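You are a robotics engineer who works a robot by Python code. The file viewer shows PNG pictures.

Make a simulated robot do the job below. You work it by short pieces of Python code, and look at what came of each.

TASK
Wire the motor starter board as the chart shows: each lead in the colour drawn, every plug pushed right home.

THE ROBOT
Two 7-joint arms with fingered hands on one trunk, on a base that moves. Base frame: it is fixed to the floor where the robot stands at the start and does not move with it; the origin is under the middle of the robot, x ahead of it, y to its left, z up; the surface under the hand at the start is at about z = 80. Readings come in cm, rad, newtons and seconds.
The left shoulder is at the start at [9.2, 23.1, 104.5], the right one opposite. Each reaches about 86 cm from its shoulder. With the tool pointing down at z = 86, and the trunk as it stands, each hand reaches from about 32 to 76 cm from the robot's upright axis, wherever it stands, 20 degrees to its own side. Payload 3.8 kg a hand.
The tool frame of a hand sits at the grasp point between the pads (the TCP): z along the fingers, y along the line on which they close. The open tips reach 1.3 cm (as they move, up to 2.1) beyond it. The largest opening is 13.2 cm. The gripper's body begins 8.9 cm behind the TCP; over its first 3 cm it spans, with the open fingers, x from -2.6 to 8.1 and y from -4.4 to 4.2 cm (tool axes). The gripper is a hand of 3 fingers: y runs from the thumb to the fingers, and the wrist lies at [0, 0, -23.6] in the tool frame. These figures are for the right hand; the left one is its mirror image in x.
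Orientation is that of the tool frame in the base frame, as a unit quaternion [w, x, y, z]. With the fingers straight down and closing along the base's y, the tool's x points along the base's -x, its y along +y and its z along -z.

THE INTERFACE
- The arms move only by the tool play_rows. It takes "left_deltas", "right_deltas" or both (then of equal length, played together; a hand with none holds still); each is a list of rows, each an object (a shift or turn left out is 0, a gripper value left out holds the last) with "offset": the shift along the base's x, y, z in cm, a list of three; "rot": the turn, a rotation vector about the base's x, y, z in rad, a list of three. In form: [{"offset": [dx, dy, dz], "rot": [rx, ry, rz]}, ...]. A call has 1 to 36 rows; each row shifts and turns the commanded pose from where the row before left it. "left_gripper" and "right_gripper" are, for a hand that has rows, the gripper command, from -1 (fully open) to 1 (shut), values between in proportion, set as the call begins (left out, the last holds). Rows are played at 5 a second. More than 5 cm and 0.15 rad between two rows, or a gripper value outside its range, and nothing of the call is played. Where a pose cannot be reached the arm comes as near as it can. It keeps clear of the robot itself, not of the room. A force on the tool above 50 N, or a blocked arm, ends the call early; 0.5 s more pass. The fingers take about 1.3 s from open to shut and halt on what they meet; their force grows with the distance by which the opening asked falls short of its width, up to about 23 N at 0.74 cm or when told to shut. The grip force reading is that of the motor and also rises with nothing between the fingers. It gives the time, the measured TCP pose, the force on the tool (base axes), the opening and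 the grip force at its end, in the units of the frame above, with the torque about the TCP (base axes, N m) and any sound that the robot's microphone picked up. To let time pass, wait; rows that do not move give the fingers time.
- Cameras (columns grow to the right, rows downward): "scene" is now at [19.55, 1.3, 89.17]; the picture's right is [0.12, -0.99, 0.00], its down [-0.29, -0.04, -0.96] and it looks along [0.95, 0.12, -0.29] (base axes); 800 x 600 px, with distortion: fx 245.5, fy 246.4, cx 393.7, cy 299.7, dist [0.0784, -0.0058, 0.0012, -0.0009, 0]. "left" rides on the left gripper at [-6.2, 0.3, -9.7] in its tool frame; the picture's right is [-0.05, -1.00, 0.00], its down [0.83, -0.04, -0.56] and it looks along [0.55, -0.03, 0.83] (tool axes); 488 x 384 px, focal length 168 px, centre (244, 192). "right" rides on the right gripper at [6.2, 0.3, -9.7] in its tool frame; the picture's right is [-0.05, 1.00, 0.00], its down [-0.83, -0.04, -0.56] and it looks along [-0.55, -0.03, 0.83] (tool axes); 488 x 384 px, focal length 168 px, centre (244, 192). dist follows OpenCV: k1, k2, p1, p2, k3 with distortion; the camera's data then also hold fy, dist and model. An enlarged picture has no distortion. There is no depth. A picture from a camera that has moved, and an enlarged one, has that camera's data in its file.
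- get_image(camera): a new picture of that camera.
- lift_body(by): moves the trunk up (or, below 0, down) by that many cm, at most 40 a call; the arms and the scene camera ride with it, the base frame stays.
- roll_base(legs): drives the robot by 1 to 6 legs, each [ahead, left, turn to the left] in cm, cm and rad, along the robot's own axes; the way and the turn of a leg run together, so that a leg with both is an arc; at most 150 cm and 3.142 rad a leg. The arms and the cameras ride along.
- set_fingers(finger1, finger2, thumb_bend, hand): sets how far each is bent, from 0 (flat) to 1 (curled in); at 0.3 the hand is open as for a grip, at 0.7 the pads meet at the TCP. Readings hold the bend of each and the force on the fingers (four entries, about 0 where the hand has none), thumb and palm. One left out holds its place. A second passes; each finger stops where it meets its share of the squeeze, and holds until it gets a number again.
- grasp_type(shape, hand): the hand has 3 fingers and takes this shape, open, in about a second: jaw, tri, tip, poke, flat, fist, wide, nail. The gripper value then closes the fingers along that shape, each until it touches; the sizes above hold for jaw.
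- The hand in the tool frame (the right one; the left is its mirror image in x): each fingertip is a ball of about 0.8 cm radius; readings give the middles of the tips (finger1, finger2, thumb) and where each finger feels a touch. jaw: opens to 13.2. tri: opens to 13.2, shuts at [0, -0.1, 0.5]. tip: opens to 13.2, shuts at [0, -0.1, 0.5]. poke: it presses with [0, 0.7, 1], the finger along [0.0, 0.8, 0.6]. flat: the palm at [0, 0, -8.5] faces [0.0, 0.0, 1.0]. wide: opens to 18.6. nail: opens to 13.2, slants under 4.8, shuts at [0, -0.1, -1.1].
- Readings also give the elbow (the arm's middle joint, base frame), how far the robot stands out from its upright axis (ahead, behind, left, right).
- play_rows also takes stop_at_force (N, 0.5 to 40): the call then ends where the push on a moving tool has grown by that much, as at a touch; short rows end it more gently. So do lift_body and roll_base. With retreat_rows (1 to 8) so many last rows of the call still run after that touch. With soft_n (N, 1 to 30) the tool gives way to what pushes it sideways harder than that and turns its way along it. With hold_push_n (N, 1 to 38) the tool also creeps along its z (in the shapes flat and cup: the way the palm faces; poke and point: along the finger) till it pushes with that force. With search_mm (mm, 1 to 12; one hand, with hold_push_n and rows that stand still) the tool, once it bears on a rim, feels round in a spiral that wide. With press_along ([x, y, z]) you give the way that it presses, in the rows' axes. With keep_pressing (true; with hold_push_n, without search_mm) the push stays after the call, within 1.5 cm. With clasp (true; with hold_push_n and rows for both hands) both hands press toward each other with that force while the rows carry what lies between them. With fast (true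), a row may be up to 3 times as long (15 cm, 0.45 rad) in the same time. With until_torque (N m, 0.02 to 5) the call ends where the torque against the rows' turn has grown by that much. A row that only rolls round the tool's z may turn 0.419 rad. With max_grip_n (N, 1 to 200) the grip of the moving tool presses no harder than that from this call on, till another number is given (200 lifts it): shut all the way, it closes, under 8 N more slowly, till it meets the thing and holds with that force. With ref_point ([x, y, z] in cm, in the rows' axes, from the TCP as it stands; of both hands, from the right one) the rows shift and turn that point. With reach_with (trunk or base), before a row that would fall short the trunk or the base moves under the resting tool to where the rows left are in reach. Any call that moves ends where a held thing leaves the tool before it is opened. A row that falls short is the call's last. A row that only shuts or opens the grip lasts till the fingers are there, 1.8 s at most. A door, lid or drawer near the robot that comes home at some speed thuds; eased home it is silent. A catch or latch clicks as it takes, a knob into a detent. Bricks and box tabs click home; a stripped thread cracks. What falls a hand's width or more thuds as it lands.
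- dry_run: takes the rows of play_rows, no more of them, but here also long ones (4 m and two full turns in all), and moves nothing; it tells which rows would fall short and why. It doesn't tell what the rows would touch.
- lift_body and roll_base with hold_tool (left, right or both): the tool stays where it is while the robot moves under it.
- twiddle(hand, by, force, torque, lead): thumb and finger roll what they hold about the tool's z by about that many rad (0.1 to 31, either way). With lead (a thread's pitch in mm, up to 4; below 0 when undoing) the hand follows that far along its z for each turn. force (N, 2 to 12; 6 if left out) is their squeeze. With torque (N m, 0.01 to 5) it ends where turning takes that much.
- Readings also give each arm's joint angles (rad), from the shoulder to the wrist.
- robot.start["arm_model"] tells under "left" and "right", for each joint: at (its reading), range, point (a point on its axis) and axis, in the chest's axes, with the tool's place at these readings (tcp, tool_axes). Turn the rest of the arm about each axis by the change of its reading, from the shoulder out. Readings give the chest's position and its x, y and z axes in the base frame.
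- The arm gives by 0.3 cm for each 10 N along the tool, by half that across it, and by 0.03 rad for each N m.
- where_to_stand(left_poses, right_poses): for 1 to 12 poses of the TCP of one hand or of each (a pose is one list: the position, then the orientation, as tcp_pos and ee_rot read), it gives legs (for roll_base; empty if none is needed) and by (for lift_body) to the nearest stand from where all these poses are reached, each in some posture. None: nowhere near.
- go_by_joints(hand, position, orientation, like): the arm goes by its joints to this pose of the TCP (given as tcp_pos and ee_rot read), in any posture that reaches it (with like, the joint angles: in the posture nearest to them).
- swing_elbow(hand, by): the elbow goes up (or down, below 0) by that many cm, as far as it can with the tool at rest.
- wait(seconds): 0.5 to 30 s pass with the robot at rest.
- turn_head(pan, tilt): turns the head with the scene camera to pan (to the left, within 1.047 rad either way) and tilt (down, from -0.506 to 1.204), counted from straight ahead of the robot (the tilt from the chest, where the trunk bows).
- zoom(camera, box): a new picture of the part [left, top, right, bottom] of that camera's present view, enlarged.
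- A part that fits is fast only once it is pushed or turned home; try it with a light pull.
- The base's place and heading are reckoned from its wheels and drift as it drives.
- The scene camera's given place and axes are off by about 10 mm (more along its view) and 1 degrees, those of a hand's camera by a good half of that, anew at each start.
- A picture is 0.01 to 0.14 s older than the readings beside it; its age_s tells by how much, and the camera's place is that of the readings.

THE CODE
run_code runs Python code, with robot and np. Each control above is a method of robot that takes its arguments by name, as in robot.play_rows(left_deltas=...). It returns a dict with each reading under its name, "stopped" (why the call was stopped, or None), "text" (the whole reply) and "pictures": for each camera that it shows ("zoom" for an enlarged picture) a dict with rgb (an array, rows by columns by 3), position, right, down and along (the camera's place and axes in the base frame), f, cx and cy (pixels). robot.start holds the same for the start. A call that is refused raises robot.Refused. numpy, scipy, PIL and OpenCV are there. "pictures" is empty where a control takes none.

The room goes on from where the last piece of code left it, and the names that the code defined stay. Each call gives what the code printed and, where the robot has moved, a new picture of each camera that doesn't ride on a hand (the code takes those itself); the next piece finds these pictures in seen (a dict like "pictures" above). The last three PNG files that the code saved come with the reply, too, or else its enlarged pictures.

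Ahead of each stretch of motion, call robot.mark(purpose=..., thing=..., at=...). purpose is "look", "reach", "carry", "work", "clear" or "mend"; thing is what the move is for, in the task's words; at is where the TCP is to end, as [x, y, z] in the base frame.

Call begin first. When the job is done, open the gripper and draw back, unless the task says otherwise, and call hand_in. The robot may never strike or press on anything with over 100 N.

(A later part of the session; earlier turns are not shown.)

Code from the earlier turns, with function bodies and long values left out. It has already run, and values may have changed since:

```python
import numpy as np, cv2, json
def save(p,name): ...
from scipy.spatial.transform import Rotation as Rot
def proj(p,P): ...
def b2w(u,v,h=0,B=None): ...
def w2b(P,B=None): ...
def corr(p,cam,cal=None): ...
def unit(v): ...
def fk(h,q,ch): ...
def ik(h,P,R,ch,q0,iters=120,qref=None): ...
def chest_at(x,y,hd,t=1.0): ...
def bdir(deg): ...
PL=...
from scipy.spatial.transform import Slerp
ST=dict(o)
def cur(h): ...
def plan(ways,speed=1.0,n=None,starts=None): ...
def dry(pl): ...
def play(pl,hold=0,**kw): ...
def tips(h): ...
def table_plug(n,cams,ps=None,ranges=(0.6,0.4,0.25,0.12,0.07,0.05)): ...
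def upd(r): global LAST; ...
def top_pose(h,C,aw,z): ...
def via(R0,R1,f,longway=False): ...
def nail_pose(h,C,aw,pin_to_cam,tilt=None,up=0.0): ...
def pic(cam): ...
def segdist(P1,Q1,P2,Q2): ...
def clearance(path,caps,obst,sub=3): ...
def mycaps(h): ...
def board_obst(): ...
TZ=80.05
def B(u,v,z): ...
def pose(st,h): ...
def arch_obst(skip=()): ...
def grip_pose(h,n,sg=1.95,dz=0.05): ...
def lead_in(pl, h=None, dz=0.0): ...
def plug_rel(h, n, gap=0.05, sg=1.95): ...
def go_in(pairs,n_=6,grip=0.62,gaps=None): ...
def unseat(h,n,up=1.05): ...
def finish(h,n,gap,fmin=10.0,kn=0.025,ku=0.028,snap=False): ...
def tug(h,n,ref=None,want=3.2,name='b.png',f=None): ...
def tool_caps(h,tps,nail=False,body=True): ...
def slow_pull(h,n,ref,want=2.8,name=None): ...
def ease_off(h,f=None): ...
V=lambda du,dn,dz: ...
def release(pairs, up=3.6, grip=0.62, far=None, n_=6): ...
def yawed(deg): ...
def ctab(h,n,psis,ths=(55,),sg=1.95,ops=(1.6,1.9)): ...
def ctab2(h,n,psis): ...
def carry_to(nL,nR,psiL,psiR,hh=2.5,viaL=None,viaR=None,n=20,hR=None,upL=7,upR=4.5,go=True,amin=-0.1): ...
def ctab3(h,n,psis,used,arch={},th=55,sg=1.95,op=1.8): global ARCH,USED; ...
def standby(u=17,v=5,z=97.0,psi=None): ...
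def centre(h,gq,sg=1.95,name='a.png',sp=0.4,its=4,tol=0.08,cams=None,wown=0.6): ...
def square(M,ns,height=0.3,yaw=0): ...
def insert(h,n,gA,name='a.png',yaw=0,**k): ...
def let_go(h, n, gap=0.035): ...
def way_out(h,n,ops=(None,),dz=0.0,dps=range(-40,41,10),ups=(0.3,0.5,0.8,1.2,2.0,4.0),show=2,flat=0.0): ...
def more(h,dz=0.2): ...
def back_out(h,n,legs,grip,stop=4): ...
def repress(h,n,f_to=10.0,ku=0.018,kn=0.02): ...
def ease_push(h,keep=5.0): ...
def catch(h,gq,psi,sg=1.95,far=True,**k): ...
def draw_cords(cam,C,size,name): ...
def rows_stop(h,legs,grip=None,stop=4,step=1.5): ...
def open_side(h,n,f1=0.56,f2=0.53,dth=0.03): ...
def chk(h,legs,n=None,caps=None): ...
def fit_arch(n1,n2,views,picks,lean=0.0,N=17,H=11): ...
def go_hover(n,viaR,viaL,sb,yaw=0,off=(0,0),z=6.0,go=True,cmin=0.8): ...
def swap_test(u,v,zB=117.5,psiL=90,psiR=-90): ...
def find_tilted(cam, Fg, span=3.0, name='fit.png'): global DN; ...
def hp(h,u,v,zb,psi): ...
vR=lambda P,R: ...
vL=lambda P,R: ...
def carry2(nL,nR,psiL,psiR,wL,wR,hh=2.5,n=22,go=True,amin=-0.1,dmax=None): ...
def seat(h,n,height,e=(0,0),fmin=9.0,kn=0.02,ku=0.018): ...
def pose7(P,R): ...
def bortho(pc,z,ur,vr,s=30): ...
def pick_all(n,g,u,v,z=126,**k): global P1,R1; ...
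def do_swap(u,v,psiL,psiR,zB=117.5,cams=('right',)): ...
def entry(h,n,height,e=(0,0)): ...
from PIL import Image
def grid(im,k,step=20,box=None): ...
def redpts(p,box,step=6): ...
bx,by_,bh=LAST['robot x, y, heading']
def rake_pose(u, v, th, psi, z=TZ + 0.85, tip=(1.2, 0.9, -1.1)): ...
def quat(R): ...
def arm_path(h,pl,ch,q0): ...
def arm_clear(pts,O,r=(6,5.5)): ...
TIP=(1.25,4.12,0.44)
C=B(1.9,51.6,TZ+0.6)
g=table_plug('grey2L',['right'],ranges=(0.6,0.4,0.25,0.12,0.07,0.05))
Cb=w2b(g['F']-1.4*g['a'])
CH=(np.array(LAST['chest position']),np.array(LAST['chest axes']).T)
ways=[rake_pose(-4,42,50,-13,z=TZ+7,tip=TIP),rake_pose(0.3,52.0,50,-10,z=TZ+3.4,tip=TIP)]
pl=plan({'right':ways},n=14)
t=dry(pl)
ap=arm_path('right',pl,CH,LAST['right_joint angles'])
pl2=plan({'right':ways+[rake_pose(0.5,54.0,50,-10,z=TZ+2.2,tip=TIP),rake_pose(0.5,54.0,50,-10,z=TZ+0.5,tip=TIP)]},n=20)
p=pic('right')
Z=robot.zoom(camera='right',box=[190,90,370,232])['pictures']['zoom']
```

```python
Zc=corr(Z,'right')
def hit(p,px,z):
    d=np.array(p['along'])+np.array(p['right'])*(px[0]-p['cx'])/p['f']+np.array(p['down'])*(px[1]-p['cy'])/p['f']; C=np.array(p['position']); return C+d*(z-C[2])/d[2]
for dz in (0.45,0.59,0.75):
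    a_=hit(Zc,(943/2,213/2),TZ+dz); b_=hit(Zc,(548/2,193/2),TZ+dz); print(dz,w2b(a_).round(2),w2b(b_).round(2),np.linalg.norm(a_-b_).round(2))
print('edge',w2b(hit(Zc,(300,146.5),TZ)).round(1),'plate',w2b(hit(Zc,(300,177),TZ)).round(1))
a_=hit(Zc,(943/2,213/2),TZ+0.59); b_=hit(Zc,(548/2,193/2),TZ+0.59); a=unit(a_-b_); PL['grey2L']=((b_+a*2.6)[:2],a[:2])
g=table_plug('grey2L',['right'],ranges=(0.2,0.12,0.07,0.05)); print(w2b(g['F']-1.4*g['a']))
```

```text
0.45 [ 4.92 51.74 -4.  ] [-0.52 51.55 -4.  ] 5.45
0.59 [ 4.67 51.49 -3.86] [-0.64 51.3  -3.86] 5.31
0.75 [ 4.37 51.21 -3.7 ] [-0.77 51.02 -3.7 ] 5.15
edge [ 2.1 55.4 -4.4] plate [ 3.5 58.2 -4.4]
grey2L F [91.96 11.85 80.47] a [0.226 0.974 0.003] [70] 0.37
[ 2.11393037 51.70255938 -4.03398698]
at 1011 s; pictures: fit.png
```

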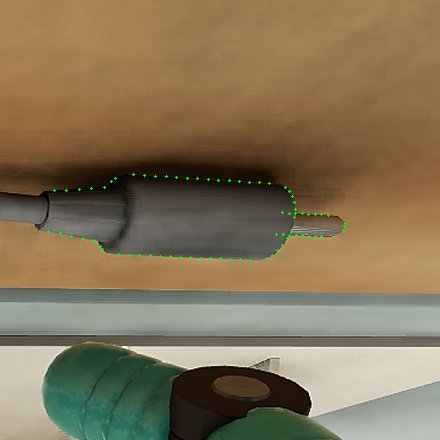

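```python
ways=[rake_pose(0.4,54.0,50,-10,z=TZ+2.4,tip=TIP),rake_pose(0.5,54.4,50,-10,z=TZ+1.25,tip=TIP),rake_pose(0.5,53.6,50,-10,z=TZ+1.0,tip=TIP),rake_pose(0.2,51,50,-10,z=TZ+1.0,tip=TIP),rake_pose(-0.5,47,48,-12,z=TZ+1.0,tip=TIP)]
P0,R0=cur('right'); Ps=[P0]+[w[0] for w in ways]; Rs=[R0]+[w[1] for w in ways]
def polyline(h,ways,ns):
    P0,R0=cur(h); P=[P0]; Q=[Rot.from_matrix(R0).as_quat()]
    for (P1,R1),n in zip(ways,ns):
        s=np.arange(1,n+1)/n; S=Slerp([0,1],Rot.from_matrix([R0,R1]))(s); P+=list(P0+np.outer(s,P1-P0)); Q+=list(S.as_quat()); P0,R0=P1,R1
    return {h:(np.array(P),Rot.from_quat(Q))}
pl=polyline('right',ways,[3,2,2,4,6]); t=dry(pl); print(t); assert 'every row' in t
robot.mark(purpose='work',thing='grey lead: rake its plug into reach',at=[float(x) for x in ways[-1][0]])
r=play(pl,stop_at_force=4)
print([w2b(t).round(2) for t in tips('right')],r.get('right_touch'))
p=pic('right'); Z=robot.zoom(camera='right',box=[190,90,370,232])['pictures']['zoom']
Image.fromarray(np.asarray(Z['rgb']).astype(np.uint8)).resize((976,768),Image.BICUBIC).save('a.png'); save(p,'b.png')
```

```text
every row is in reach
STOPPED stopped in row 12 (right hand): the force on the tool changed by as much as was asked; the commanded pose now lies on the row's line, as far along as the tool got
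right at [91.1   4.53 82.56] off [ 4.   -0.19  0.29] ang 3.35 F [-0.3, -0.3, -0.4] q [ 1.76  0.75 -0.78  0.83  0.93 -0.84 -1.28]
['stops so far: 1, the hardest at 54 N', "stopped in row 12 (right hand): the force on the tool changed by as much as was asked; the commanded pose now lies on the row's line, as far along as the tool got"]
[array([ 0.16, 51.18, -3.13]), array([ 0.93, 52.67, -1.22]), array([-4.93, 52.86, -2.17])] None
at 1014 s; pictures: scene, a.png, b.png
```

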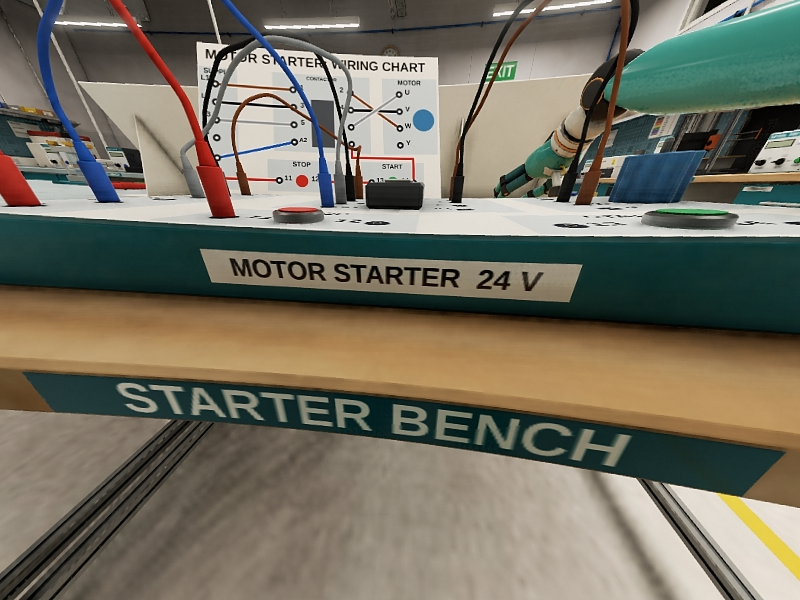

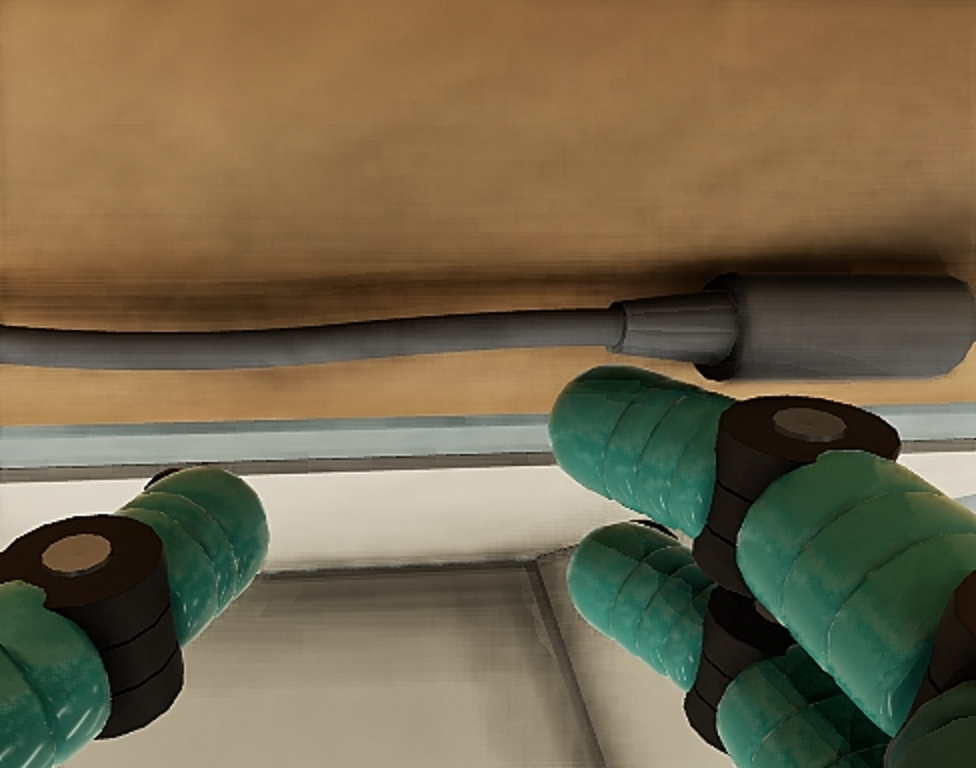

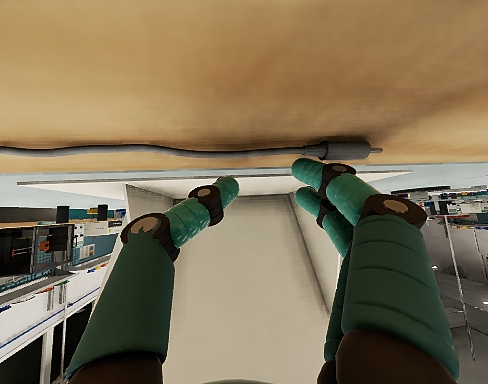

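```python
Z=robot.zoom(camera='right',box=[280,110,400,204])['pictures']['zoom']; Zc=corr(Z,'right')
Image.fromarray(np.asarray(Z['rgb']).astype(np.uint8)).resize((976,768),Image.BICUBIC).save('a.png')
pc=corr(pic('right'),'right')
for dz in (0.42,0.59):
    a_=hit(pc,(383,150.5),TZ+dz); b_=hit(pc,(303,150.7),TZ+dz); print(dz,w2b(a_).round(2),w2b(b_).round(2),np.linalg.norm(a_-b_).round(2))
a=unit(a_-b_); PL['grey2L']=((b_+a*2.6)[:2],a[:2])
g=table_plug('grey2L',['right'],ranges=(0.3,0.2,0.12,0.07,0.05)); print(w2b(g['F']-1.4*g['a']), w2b(g['F']))
P,R=cur('right'); print('knuckle',w2b(P+R@np.array([1.25,5.6,-1.4])), 'plug in tool',(R.T@(g['F']-1.4*g['a']-P)).round(2),(R.T@g['a']).round(2)); print(LAST['text'])
```

```text
0.42 [ 5.64 50.62 -4.03] [-0.07 50.46 -4.03] 5.7
0.59 [ 5.12 50.17 -3.86] [-0.31 50.01 -3.86] 5.43
grey2L F [90.64 12.48 80.56] a [0.206 0.979 0.006] [69] 0.31
[ 2.47435035 50.31742408 -3.95218304] [ 3.87419112 50.33678466 -3.94375833]
knuckle [ 1.50834549 49.64883204 -1.92530384] plug in tool [2.29 6.42 0.53] [-0.11  0.98  0.14]
clock: 1014.1
left_tcp_pos: [49.47, 70.45, 89.48]
left_ee_rot: [0.25, 0.828, -0.481, 0.142]
left_ft_force: [0.5, 0.3, 1.0]
left_torque: [0.01, 0.02, -0.01]
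left_gripper_width: 3.94
left_finger_force: 0.0
left_shape: fingers
left_bend: [0.5, 0.47, 0.68]
left_finger forces: [0.0, 0.0, 0.0, 0.0, 0.0, 0.0]
left_fingertips: [[-1.25, 4.13, 0.49], [1.19, 4.53, 0.54], [0.01, -1.17, 0.37]]
left_joint angles: [1.072, 2.557, -0.953, 2.171, -0.209, 1.012, 0.34]
left_elbow: [23.55, 86.2, 123.63]
right_tcp_pos: [91.1, 4.53, 82.56]
right_ee_rot: [0.424, 0.015, 0.906, 0.0]
right_ft_force: [-0.3, -0.3, -0.4]
right_torque: [-0.03, 0.01, 0.03]
right_gripper_width: 3.82
right_finger_force: 0.0
right_shape: fingers
right_bend: [0.5, 0.47, 0.69]
right_finger forces: [0.0, 0.0, 0.0, 0.0, 0.1, 0.1]
right_fingertips: [[1.25, 4.12, 0.44], [-1.23, 4.65, 0.45], [-0.06, -1.17, 0.41]]
right_joint angles: [1.758, 0.75, -0.775, 0.831, 0.93, -0.841, -1.281]
right_elbow: [43.14, 1.89, 95.38]
right joints allow a turn about the tool's z of: [5.236, -1.745]
trunk travel left (down, up): [-31.2, 16.9]
robot x, y, heading: [10.19, 41.8, -0.187]
stands out: [88.9, 28.7, 54.7, 40.5]
chest position: [14.9, 40.83, 101.3]
chest axes: [[0.8355, -0.1575, -0.5264], [0.1853, 0.9827, 0.0001], [0.5173, -0.0976, 0.8502]]
head pan, tilt: [0.101, 0.45]
stops so far: 1, the hardest at 54 N
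stopped in row 12 (right hand): the force on the tool changed by as much as was asked; the commanded pose now lies on the row's line, as far along as the tool got
at 1014 s; pictures: a.png, fit.png
```

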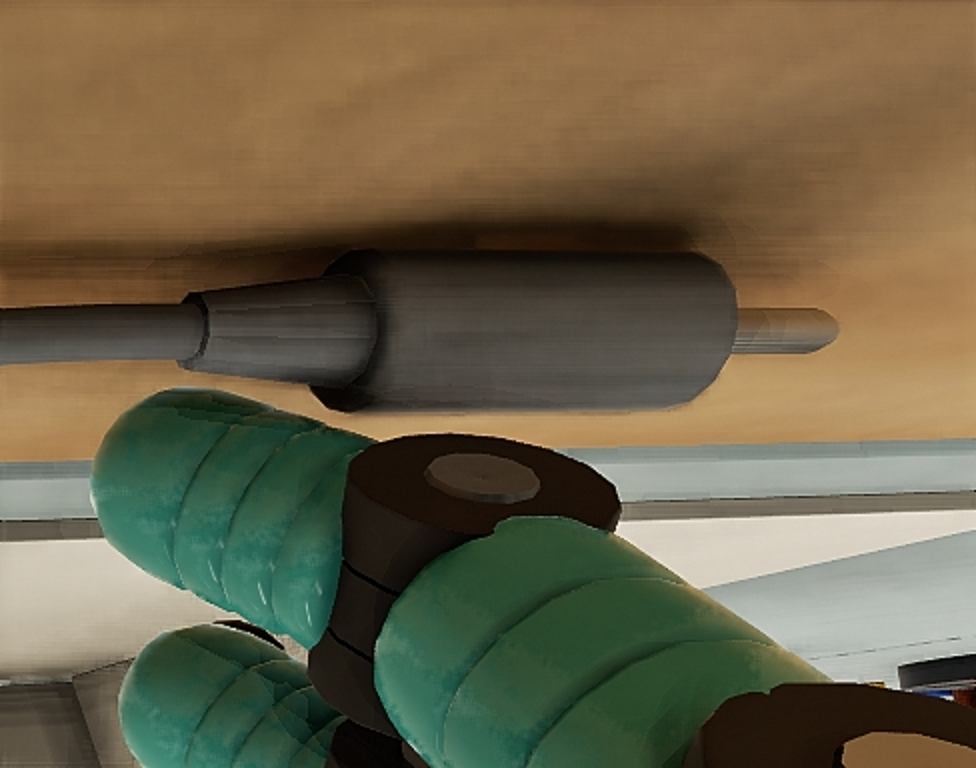

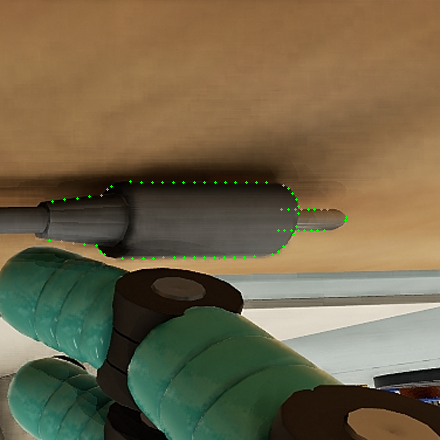

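```python
CH=(np.array(LAST['chest position']),np.array(LAST['chest axes']).T)
def rake2(u,v,th,psi,z,tip,rho=0):
    _,R=rake_pose(u,v,th,psi); R=R@Rot.from_euler('z',np.radians(rho)).as_matrix(); return np.r_[b2w(u,v)[:2],z]-R@np.array(tip),R
print(rake2(0,0,50,0,80,(0,0,0),5)[1][2].round(3))
def arm_clear2(pts,O):
    O1=np.array([o[0] for o in O]); O2=np.array([o[1] for o in O]); ro=np.array([o[2] for o in O]); best=99
    for a,b,r0,r1 in ((pts[1],pts[3],6,6),(pts[3],pts[5],6,4.6)):
        for s in np.linspace(0,1,12):
            c=a+(b-a)*s; best=min(best,float((segdist(c[None],c[None],O1,O2)-ro).min()-(r0+(r1-r0)*s)))
    return best
print('now',arm_clear2(fk('right',LAST['right_joint angles'],CH)[2],arch_obst()+board_obst()))
for tip in ((1.2,3.0,-1.0),(1.2,1.9,-1.0)):
 for th in (47,50):
  for ps in (5,0,-5,-10):
    q=np.array(LAST['right_joint angles']); out=[]
    for (u,v,z) in ((2.3,52.2,0.85),(1.5,50,0.85),(-1,45,0.85)):
        P,R=rake2(u,v,th,ps,TZ+z,tip,4); q,e,m,pts=ik('right',P,R,CH,q); out.append((round(q[3],2),round(e,1),round(arm_clear2(pts,arch_obst()+board_obst()),1)))
    print(tip,th,ps,np.array(out).tolist())
Z=robot.zoom(camera='scene',box=[440,0,800,270])['pictures']['zoom']
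Image.fromarray(np.asarray(Z['rgb']).astype(np.uint8)).save('a.png')
```

```text
[-0.763  0.067 -0.643]
now 4.849407969714287
(1.2, 3.0, -1.0) 47 5 [[0.56, 0.0, 1.7], [0.84, 0.0, 2.2], [1.24, 0.0, 3.8]]
(1.2, 3.0, -1.0) 47 0 [[0.55, 0.0, 2.0], [0.83, 0.0, 2.6], [1.23, 0.0, 4.3]]
(1.2, 3.0, -1.0) 47 -5 [[0.5, 0.0, 2.3], [0.81, 0.0, 3.0], [1.21, 0.0, 4.9]]
(1.2, 3.0, -1.0) 47 -10 [[0.42, 0.0, 2.7], [0.77, 0.0, 3.4], [1.18, 0.0, 5.4]]
(1.2, 3.0, -1.0) 50 5 [[0.67, 0.0, 1.2], [0.91, 0.0, 1.7], [1.29, 0.0, 3.1]]
(1.2, 3.0, -1.0) 50 0 [[0.66, 0.0, 1.6], [0.9, 0.0, 2.1], [1.28, 0.0, 3.7]]
(1.2, 3.0, -1.0) 50 -5 [[0.63, 0.0, 2.0], [0.88, 0.0, 2.6], [1.26, 0.0, 4.3]]
(1.2, 3.0, -1.0) 50 -10 [[0.57, 0.0, 2.4], [0.85, 0.0, 3.0], [1.23, 0.0, 5.0]]
(1.2, 1.9, -1.0) 47 5 [[0.51, 0.0, 1.5], [0.82, 0.0, 1.8], [1.23, 0.0, 3.4]]
(1.2, 1.9, -1.0) 47 0 [[0.52, 0.0, 1.9], [0.82, 0.0, 2.2], [1.23, 0.0, 3.9]]
(1.2, 1.9, -1.0) 47 -5 [[0.5, 0.0, 2.1], [0.81, 0.0, 2.7], [1.21, 0.0, 4.4]]
(1.2, 1.9, -1.0) 47 -10 [[0.44, 0.0, 2.4], [0.78, 0.0, 3.1], [1.19, 0.0, 4.9]]
(1.2, 1.9, -1.0) 50 5 [[0.63, 0.0, 0.9], [0.89, 0.0, 1.3], [1.27, 0.0, 2.7]]
(1.2, 1.9, -1.0) 50 0 [[0.64, 0.0, 1.3], [0.89, 0.0, 1.8], [1.27, 0.0, 3.3]]
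(1.2, 1.9, -1.0) 50 -5 [[0.63, 0.0, 1.6], [0.88, 0.0, 2.2], [1.26, 0.0, 3.7]]
(1.2, 1.9, -1.0) 50 -10 [[0.59, 0.0, 2.0], [0.86, 0.0, 2.6], [1.24, 0.0, 4.4]]
at 1014 s; pictures: a.png
```

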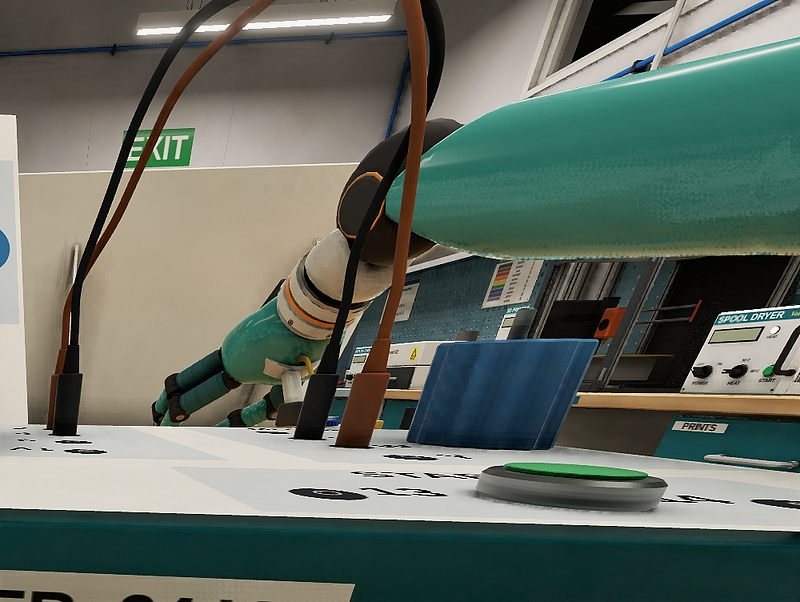

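```python
NT=(1.2,2.1,-1.0)
Pn,Rn=rake2(2.3,52.4,47,0,TZ+2.0,NT,4)
robot.mark(purpose='mend',thing='grey lead: get the fingertip behind its plug again',at=[float(x) for x in Pn])
P0,R0=cur('right')
pl=polyline('right',[(P0+[0,0,1.2]+bdir(180)*0.7,via(R0,Rn,0.2)),(Pn+[0,0,1.6]-bdir(180)*0.3,Rn)],[2,4]); t=dry(pl); print(t); assert 'every row' in t
r=play(pl); print([w2b(t).round(2) for t in tips('right')])
r=upd(robot.grasp_type(shape='nail',hand='right')); print(r['right_fingertips'])
r=play(polyline('right',[(Pn+[0,0,1.2],Rn),(Pn+[0,0,0.2],Rn)],[3,3]),hold=1,right_gripper=0.62); print(r['right_fingertips'],r['right_bend'],[w2b(t).round(2) for t in tips('right')])
p=pic('right'); Z=robot.zoom(camera='right',box=[190,90,370,232])['pictures']['zoom']
Image.fromarray(np.asarray(Z['rgb']).astype(np.uint8)).resize((976,768),Image.BICUBIC).save('a.png')
g=table_plug('grey2L',['right'],ranges=(0.3,0.2,0.12,0.07,0.05)); print(w2b(g['F']-1.4*g['a']), w2b(g['F']))
```

```text
every row is in reach
right at [92.99  8.1  83.59] off [-0.08 -0.08 -0.15] ang 0.41 F [-0.7, 0.5, 0.4] q [ 1.91  0.56 -0.83  0.58  0.78 -0.92 -1.03]
['stops so far: 1, the hardest at 54 N']
[array([ 4.22, 53.13, -1.93]), array([ 4.59, 54.86, -0.11]), array([-1.14, 53.77, -1.2 ])]
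[[1.2, 7.21, 0.58], [-1.25, 7.25, 0.46], [0.0, -7.23, 0.57]]
right at [93.31  8.15 82.21] off [-0.05  0.03 -0.13] ang 0.37 F [0.0, 0.4, 0.4] q [ 1.92  0.53 -0.82  0.5   0.78 -0.88 -1.05]
['stops so far: 1, the hardest at 54 N']
[[1.19, 2.07, -1.1], [-1.27, 2.12, -1.1], [0.03, -2.7, -1.16]] [0.67, 0.67, 0.46] [array([ 2.29, 52.28, -2.3 ]), array([ 2.17, 53.96, -0.51]), array([-2.55, 52.79, -1.64])]
grey2L F [90.54 12.31 80.55] a [ 0.232  0.973 -0.003] [73] 0.3
[ 2.2854597  50.21395096 -3.95021837] [ 3.68429908 50.27083499 -3.95376933]
at 1019 s; pictures: scene, a.png, fit.png
```

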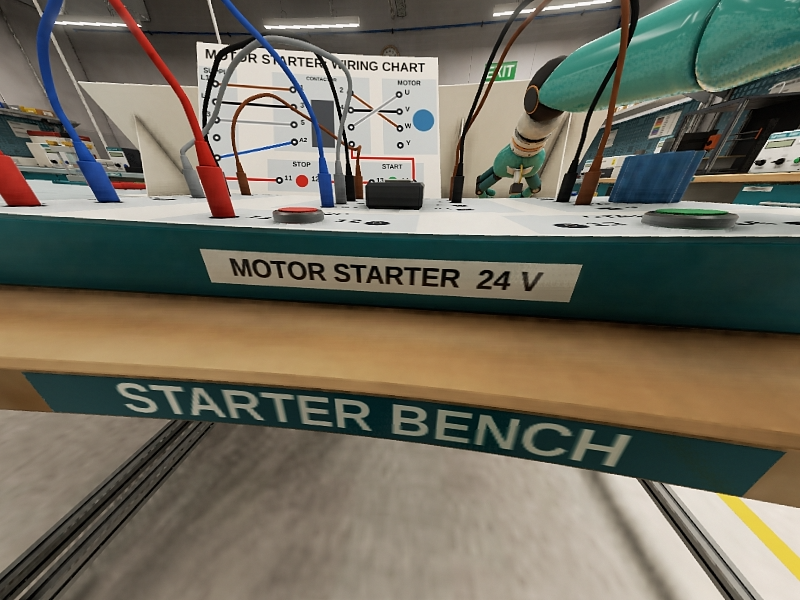

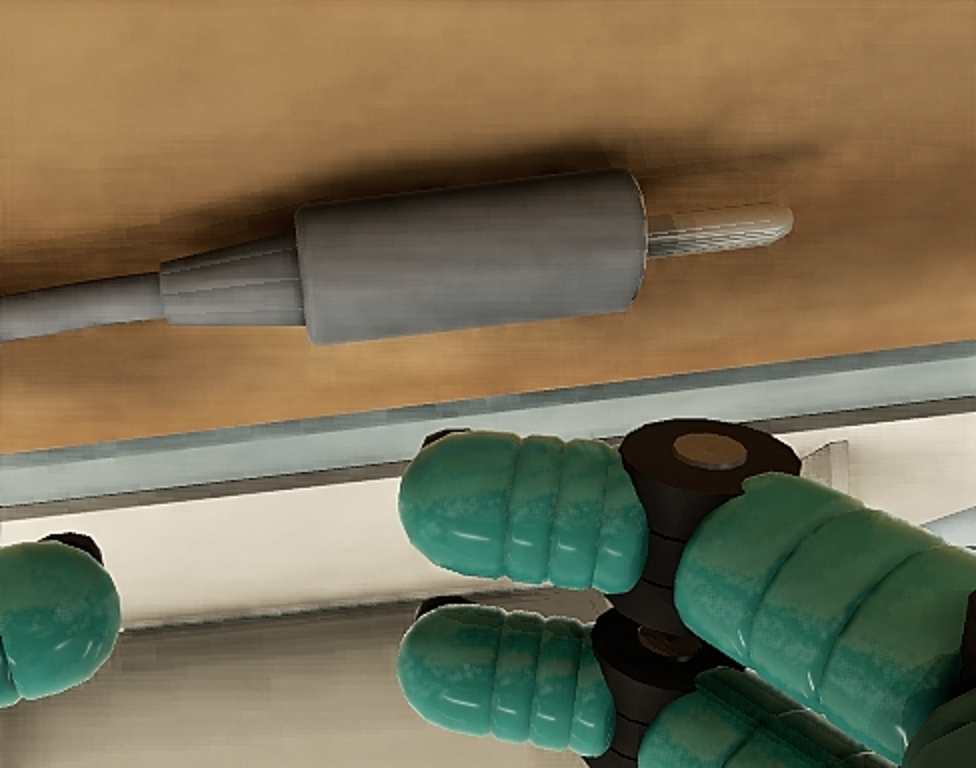

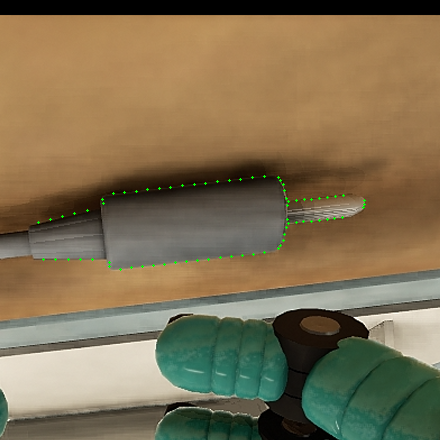

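```python
NT=(1.2,2.07,-1.1)
ways=[rake2(2.6,52.1,47,0,TZ+0.88,NT,4),rake2(2.5,51.4,47,0,TZ+0.84,NT,4),rake2(-0.4,46.2,46,0,TZ+0.84,NT,4)]
pl=polyline('right',ways,[4,2,11]); t=dry(pl); assert 'every row' in t
robot.mark(purpose='work',thing='grey lead: rake its plug into reach',at=[float(x) for x in ways[-1][0]])
r=play(pl,stop_at_force=4)
print([w2b(t).round(2) for t in tips('right')],r.get('right_touch'))
def rview():
    p=pic('right'); Z=robot.zoom(camera='right',box=[190,90,370,232])['pictures']['zoom']
    Image.fromarray(np.hstack([cv2.resize(np.asarray(Z['rgb']).astype(np.uint8),(732,576),interpolation=cv2.INTER_CUBIC),cv2.resize(np.asarray(p['rgb']).astype(np.uint8),(732,576),interpolation=cv2.INTER_CUBIC)])).save('a.png')
rview()
```

```text
right at [86.71  6.62 81.02] off [-0.13 -0.06  0.14] ang 0.42 F [0.6, 0.7, -0.2] q [ 1.68  0.8  -0.8   1.14  0.71 -1.08 -0.8 ]
['stops so far: 1, the hardest at 54 N']
[array([-0.55, 46.08, -3.47]), array([-0.61, 47.78, -1.69]), array([-4.87, 46.68, -2.82])] None
at 1023 s; pictures: scene, a.png
```

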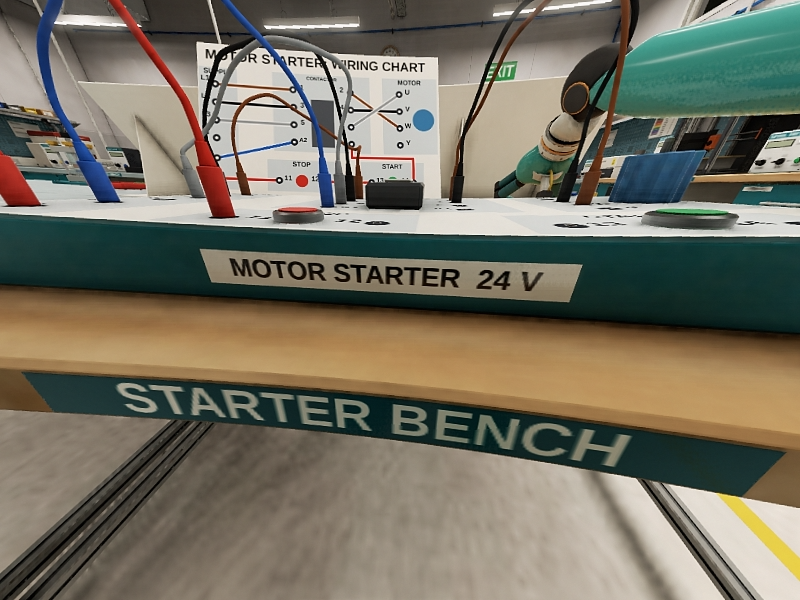

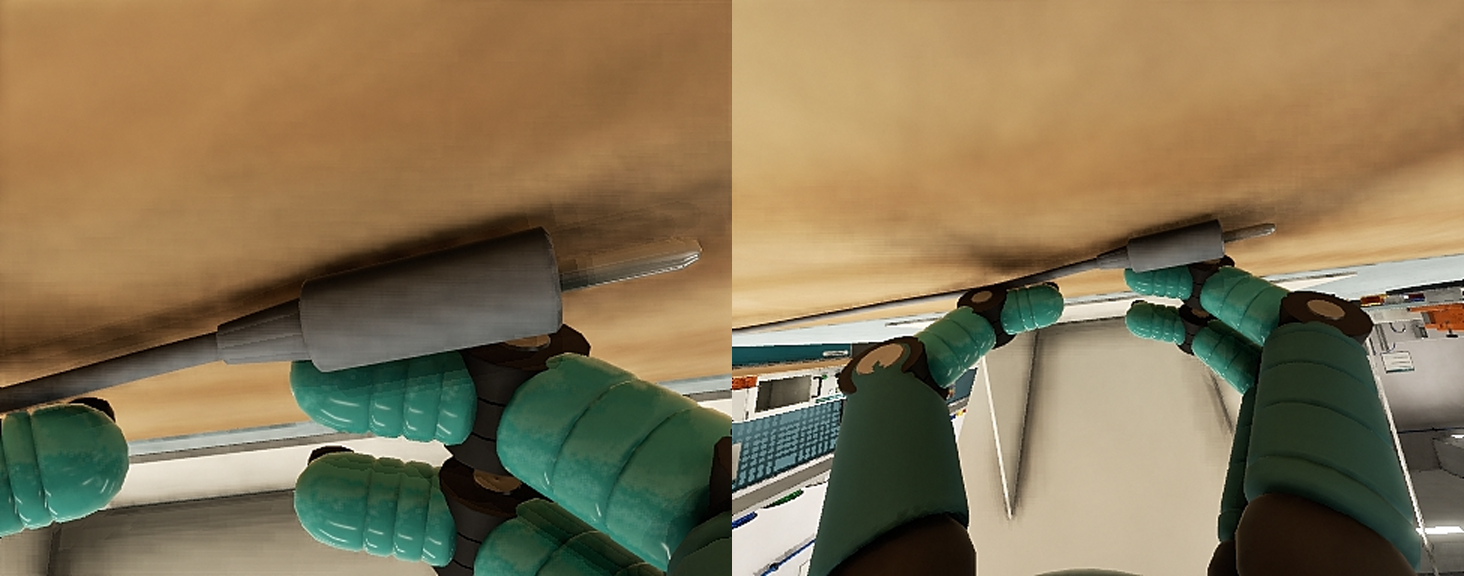

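```python
pc=corr(pic('right'),'right')
a_=hit(pc,((1275-732)/1.5,229/1.5),TZ+0.52); b_=hit(pc,((1098-732)/1.5,262/1.5),TZ+0.52); print(w2b(a_).round(2),w2b(b_).round(2),np.linalg.norm(a_-b_).round(2))
a=unit(a_-b_); PL['grey2L']=((b_+a*2.6)[:2],a[:2])
g=table_plug('grey2L',['right'],ranges=(0.3,0.2,0.12,0.07,0.05)); print(w2b(g['F']-1.4*g['a']), np.degrees(np.arctan2(g['a']@bdir(90),g['a']@bdir(0))))
print('tip along axis from centre',(tips('right')[0]-(g['F']-1.4*g['a']))@g['a'])
for px in ((1050,274),(950,293),(850,310),(740,328)): print(w2b(hit(pc,((px[0]-732)/1.5,px[1]/1.5),TZ+0.2)).round(1))
CH=(np.array(LAST['chest position']),np.array(LAST['chest axes']).T)
for u,v,ps in ((-4,38,45),(-4,37,45),(-4,36,45),(-5,35,45),(-5,34,45)):
    P,R=top_pose('right',b2w(u,v),bdir(ps),TZ+1.9); q,e,m,pts=ik('right',P,R,CH,[2.02,0.86,-1.29,0.82,1.59,-1.58,-0.24]); print(u,v,q.round(2),round(e,2),round(arm_clear2(pts,arch_obst()+board_obst()),1))
```

```text
[ 3.27 44.17 -3.93] [-2.18 45.32 -3.93] 5.56
grey2L F [84.22 11.55 80.62] a [-0.115  0.993  0.018] [73] 0.35
[ 0.38757837 44.63877473 -3.89971157] 72.31576012253689
tip along axis from centre -1.324103842428999
[-4.5 47.3 -4.2]
[-10.   48.6  -4.2]
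[-16.9  49.8  -4.2]
[-26.4  51.3  -4.2]
-4 38 [ 2.13  0.56 -1.23  0.26  1.49 -1.64 -0.62] 0.47 5.6
-4 37 [ 2.11  0.66 -1.3   0.47  1.57 -1.63 -0.5 ] 0.01 7.7
-4 36 [ 2.1   0.74 -1.32  0.65  1.61 -1.62 -0.41] 0.0 9.3
-5 35 [ 2.09  0.82 -1.35  0.77  1.65 -1.61 -0.36] 0.0 10.9
-5 34 [ 2.09  0.87 -1.37  0.88  1.67 -1.6  -0.31] 0.0 11.5
at 1023 s; pictures: fit.png
```

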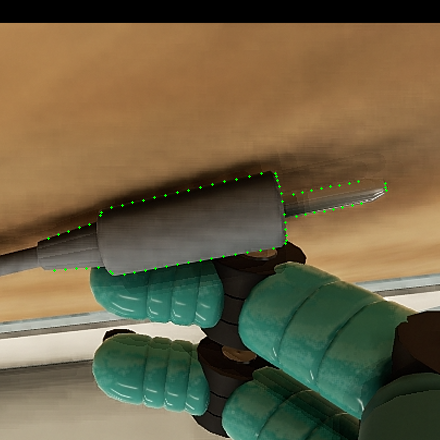

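```python
EDG=[(b2w(-6.3,26,0),b2w(49.5,26,0),0.05),(b2w(-6.3,26,0),b2w(-6.3,-3,0),0.05),(b2w(-6.3,26,0),b2w(-6.3,26,-4.4),0.05)]
ways=[rake2(-1.4,42.4,42,-10,TZ+0.82,NT,3),rake2(-3.3,37.9,36,-24,TZ+0.82,NT,1)]
pl=polyline('right',ways,[7,9]); t=dry(pl); print(t,clearance(pl['right'],mycaps('right'),EDG+board_obst())); assert 'every row' in t
robot.mark(purpose='work',thing='grey lead: rake its plug into reach',at=[float(x) for x in ways[-1][0]])
r=play(pl,stop_at_force=4)
print([w2b(t).round(2) for t in tips('right')],r.get('right_touch'))
rview()
```

```text
every row is in reach (2.43, {'row': np.float64(14.3), 'cap': 17, 'ob': 0})
right at [78.79  5.93 80.62] off [-0.28 -0.22 -0.04] ang 0.45 F [0.7, -0.2, -0.7] q [ 1.6   1.03 -0.75  1.34  1.19 -1.14 -1.36]
['stops so far: 1, the hardest at 54 N']
[array([-3.48, 37.66, -3.6 ]), array([-2.76, 39.51, -2.21]), array([-7.18, 40.22, -3.  ])] None
at 1026 s; pictures: scene, a.png
```

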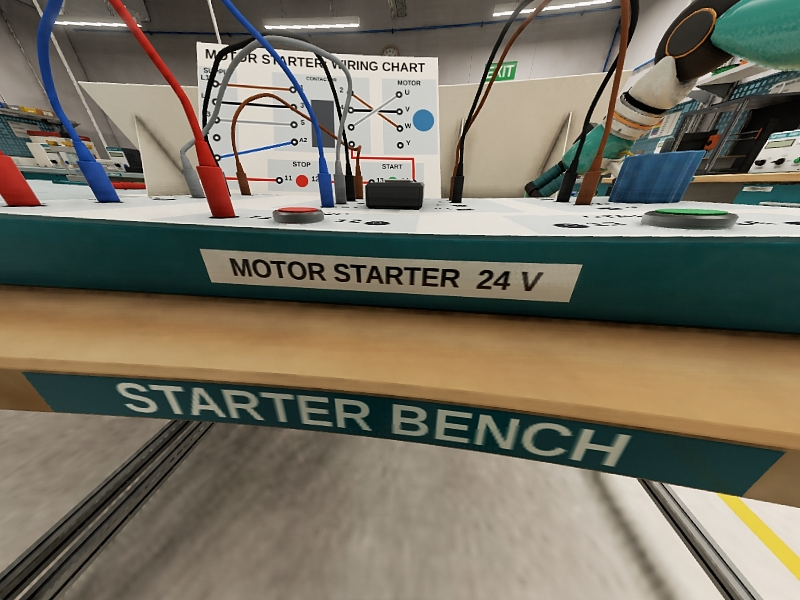

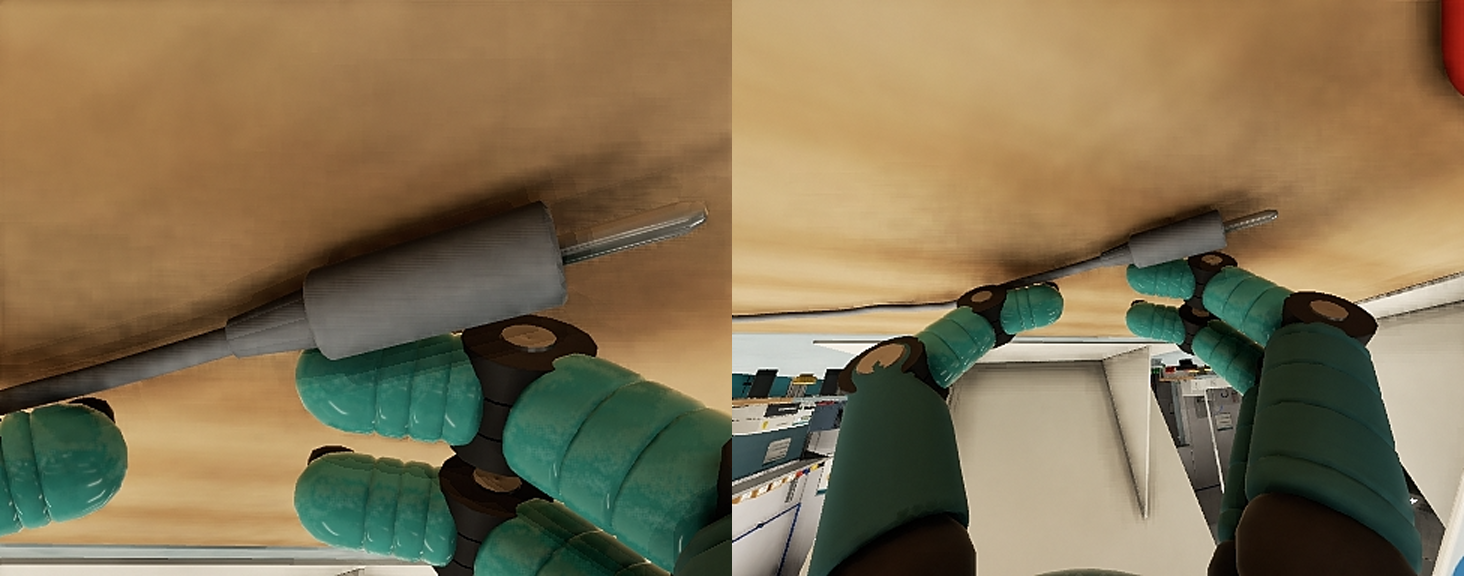

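```python
pc=corr(pic('right'),'right')
a_=hit(pc,((1277-732)/1.5,214/1.5),TZ+0.55); b_=hit(pc,((1102-732)/1.5,258/1.5),TZ+0.55); print(w2b(a_).round(2),w2b(b_).round(2),np.linalg.norm(a_-b_).round(2))
a=unit(a_-b_); PL['grey2L']=((b_+a*2.6)[:2],a[:2])
g=table_plug('grey2L',['right'],ranges=(0.3,0.2,0.12,0.07,0.05)); print(w2b(g['F']-1.4*g['a']), np.degrees(np.arctan2(g['a']@bdir(90),g['a']@bdir(0))))
c,a=PL['grey2L']; Pg,Rg=top_pose('right',c,np.r_[a,0],0); P0,R0=cur('right')
Ph=np.r_[c,TZ+3.4]+bdir(0)*0.2
pl=plan({'right':[(P0+[0,0,1.8]+bdir(180)*0.3,via(R0,Rg,0.05)),(0.5*(P0+Ph)+[0,0,1.8],via(R0,Rg,0.5)),(Ph,Rg)]}); print(len(pl['right'][0]),dry(pl),clearance(pl['right'],mycaps('right'),EDG+board_obst()),clearance(pl['right'],mycaps('right'),arch_obst()))
T=np.array(ST['right_fingertips']); print([round(float((P+T@R.T)[:,2].min()-TZ),1) for P,R in zip(pl['right'][0],pl['right'][1].as_matrix())])
ap=arm_path('right',pl,CH,LAST['right_joint angles'])
for q,e,m,pts in ap[::3]+ap[-1:]: print(q.round(2),round(e,2),round(m,2),w2b(pts[3]).round(0),round(arm_clear2(pts,arch_obst()+board_obst()),1))
```

```text
[-1.54 34.03 -3.9 ] [-5.46 37.73 -3.9 ] 5.39
grey2L F [74.29  9.06 80.65] a [-0.578  0.816  0.008] [73] 0.3
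[-3.59713013 35.96218004 -3.85705009] 43.59131482532315
13 every row is in reach (2.74, {'row': np.float64(0.0), 'cap': 17, 'ob': 0}) (10.97, {'row': np.float64(7.0), 'cap': 17, 'ob': 60})
[1.0, 2.2, 3.1, 3.6, 4.0, 4.4, 4.7, 4.6, 4.6, 4.6, 4.5, 4.5, 4.5]
[ 1.61  1.03 -0.78  1.33  1.21 -1.13 -1.36] 0.0 0.88 [-25.   2.  11.] 9.2
[ 1.77  1.02 -0.9   1.28  1.24 -1.28 -1.07] 0.0 0.73 [-23.   3.  14.] 10.7
[ 1.95  0.96 -1.09  1.14  1.36 -1.44 -0.74] 0.0 0.57 [-20.   5.  18.] 11.9
[ 2.07  0.85 -1.26  0.89  1.52 -1.56 -0.51] 0.0 0.45 [-16.   6.  20.] 11.0
[ 2.12  0.75 -1.33  0.66  1.63 -1.64 -0.42] 0.0 0.36 [-12.   7.  20.] 9.7
[ 2.12  0.75 -1.33  0.66  1.63 -1.64 -0.42] 0.0 0.36 [-12.   7.  20.] 9.7
at 1026 s; pictures: scene, fit.png
```

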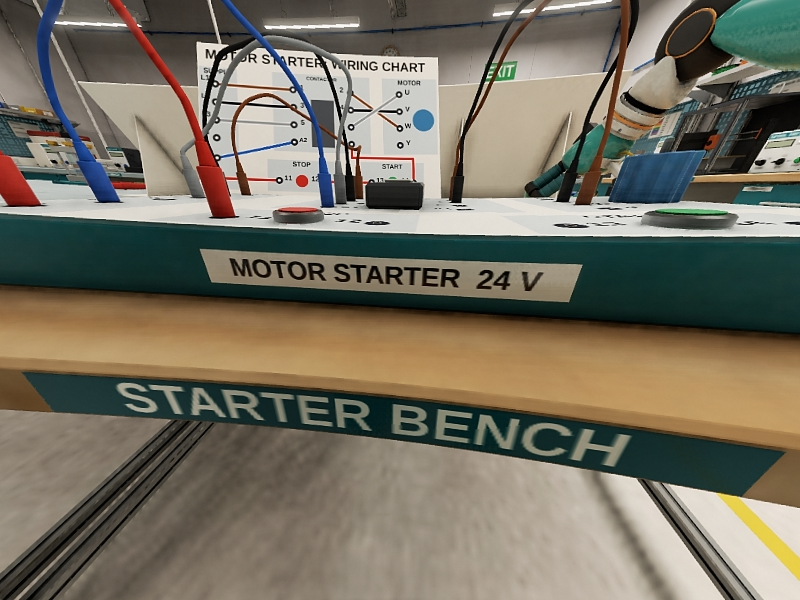

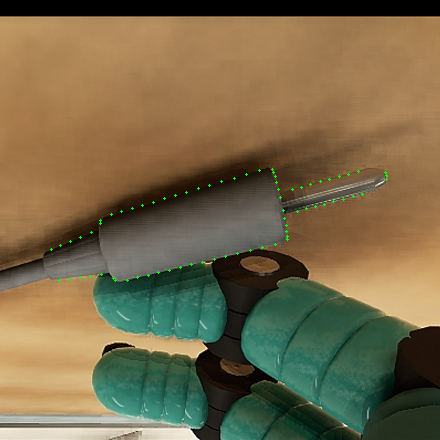

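```python
Ph=np.r_[c,TZ+2.2]
pl=plan({'right':[(P0+[0,0,1.6]+bdir(180)*0.3,via(R0,Rg,0.05)),(0.5*(P0+Ph)+[0,0,1.1],via(R0,Rg,0.5)),(Ph,Rg)]}); t=dry(pl); assert 'every row' in t
print([round(float((P+T@R.T)[:,2].min()-TZ),1) for P,R in zip(pl['right'][0],pl['right'][1].as_matrix())])
robot.mark(purpose='reach',thing='grey lead: its plug on the bench',at=[float(x) for x in np.r_[c,TZ-0.4]])
r=play(pl,hold=1)
p=pic('right'); save(p,'a.png')
g=table_plug('grey2L',['right'],ranges=(0.8,0.6,0.4,0.25,0.12,0.07,0.05)); print(w2b(g['F']-1.4*g['a']), np.degrees(np.arctan2(g['a']@bdir(90),g['a']@bdir(0))))
```

```text
[1.0, 2.1, 2.8, 3.0, 3.2, 3.3, 3.4, 3.4, 3.3, 3.3, 3.3, 3.3, 3.3]
right at [74.99  8.06 82.2 ] off [-0.11  0.14 -0.05] ang 0.31 F [0.9, -0.5, -0.8] q [ 1.96  0.67 -0.81  0.66  1.16 -1.79 -0.45]
['stops so far: 1, the hardest at 54 N']
grey2L F [74.19  9.18 80.63] a [-0.562  0.827 -0.   ] [15] 0.1
[-3.51527117 35.82074096 -3.86634218] 44.683010792691135
at 1029 s; pictures: scene, a.png, fit.png
```

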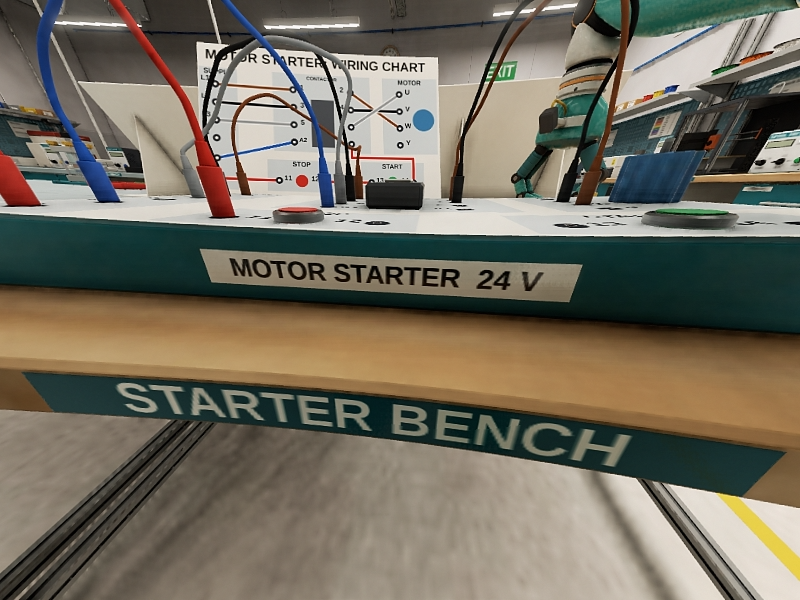

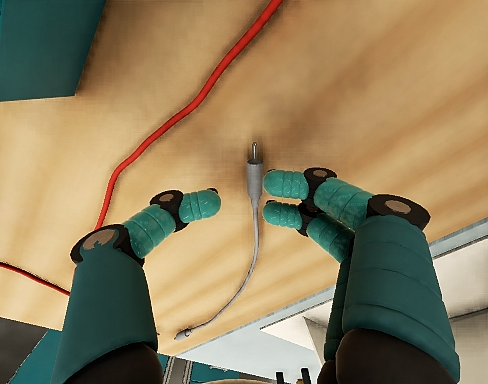

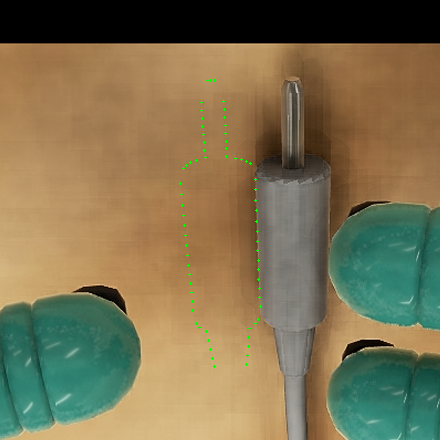

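```python
pc=corr(pic('right'),'right')
a_=hit(pc,(254.5,142),TZ+0.58); b_=hit(pc,(255,207),TZ+0.58); a=unit(a_-b_); print(np.linalg.norm(a_-b_)); PL['grey2L']=((b_+a*2.6)[:2],a[:2])
g=table_plug('grey2L',['right'],ranges=(0.3,0.2,0.12,0.07,0.05)); print(w2b(g['F']-1.4*g['a']), np.degrees(np.arctan2(g['a']@bdir(90),g['a']@bdir(0))))
C=g['F']-1.4*g['a']; C[2]=TZ+0.75; Pg,Rg=nail_pose('right',C,g['a'],True,tilt=0)
print(dry(polyline('right',[(Pg+[0,0,1.3],Rg),(Pg-[0,0,0.5],Rg),(Pg+[0,0,3.1],Rg)],[2,2,2])))
print([w2b(hit(pc,px,TZ+0.2)).round(1) for px in ((278,2),(235,52),(195,103),(160,130),(115,173),(100,228))], w2b(hit(pc,(184,333),TZ+0.6)))
```

```text
5.475201395833501
grey2L F [75.15  9.87 80.74] a [-0.561  0.827  0.043] [69] 0.26
[-2.65749553 36.63645537 -3.82184982] 44.74479356109638
every row is in reach
[array([ 4.7, 30.9, -4.2]), array([ 1.9, 30.6, -4.2]), array([-1.6, 30.4, -4.2]), array([-4.5, 29.6, -4.2]), array([-9.7, 28.6, -4.2]), array([-16.5,  29.7,  -4.2])] [-32.29005799  48.85996406  -3.84887937]
at 1029 s; pictures: scene, fit.png
```

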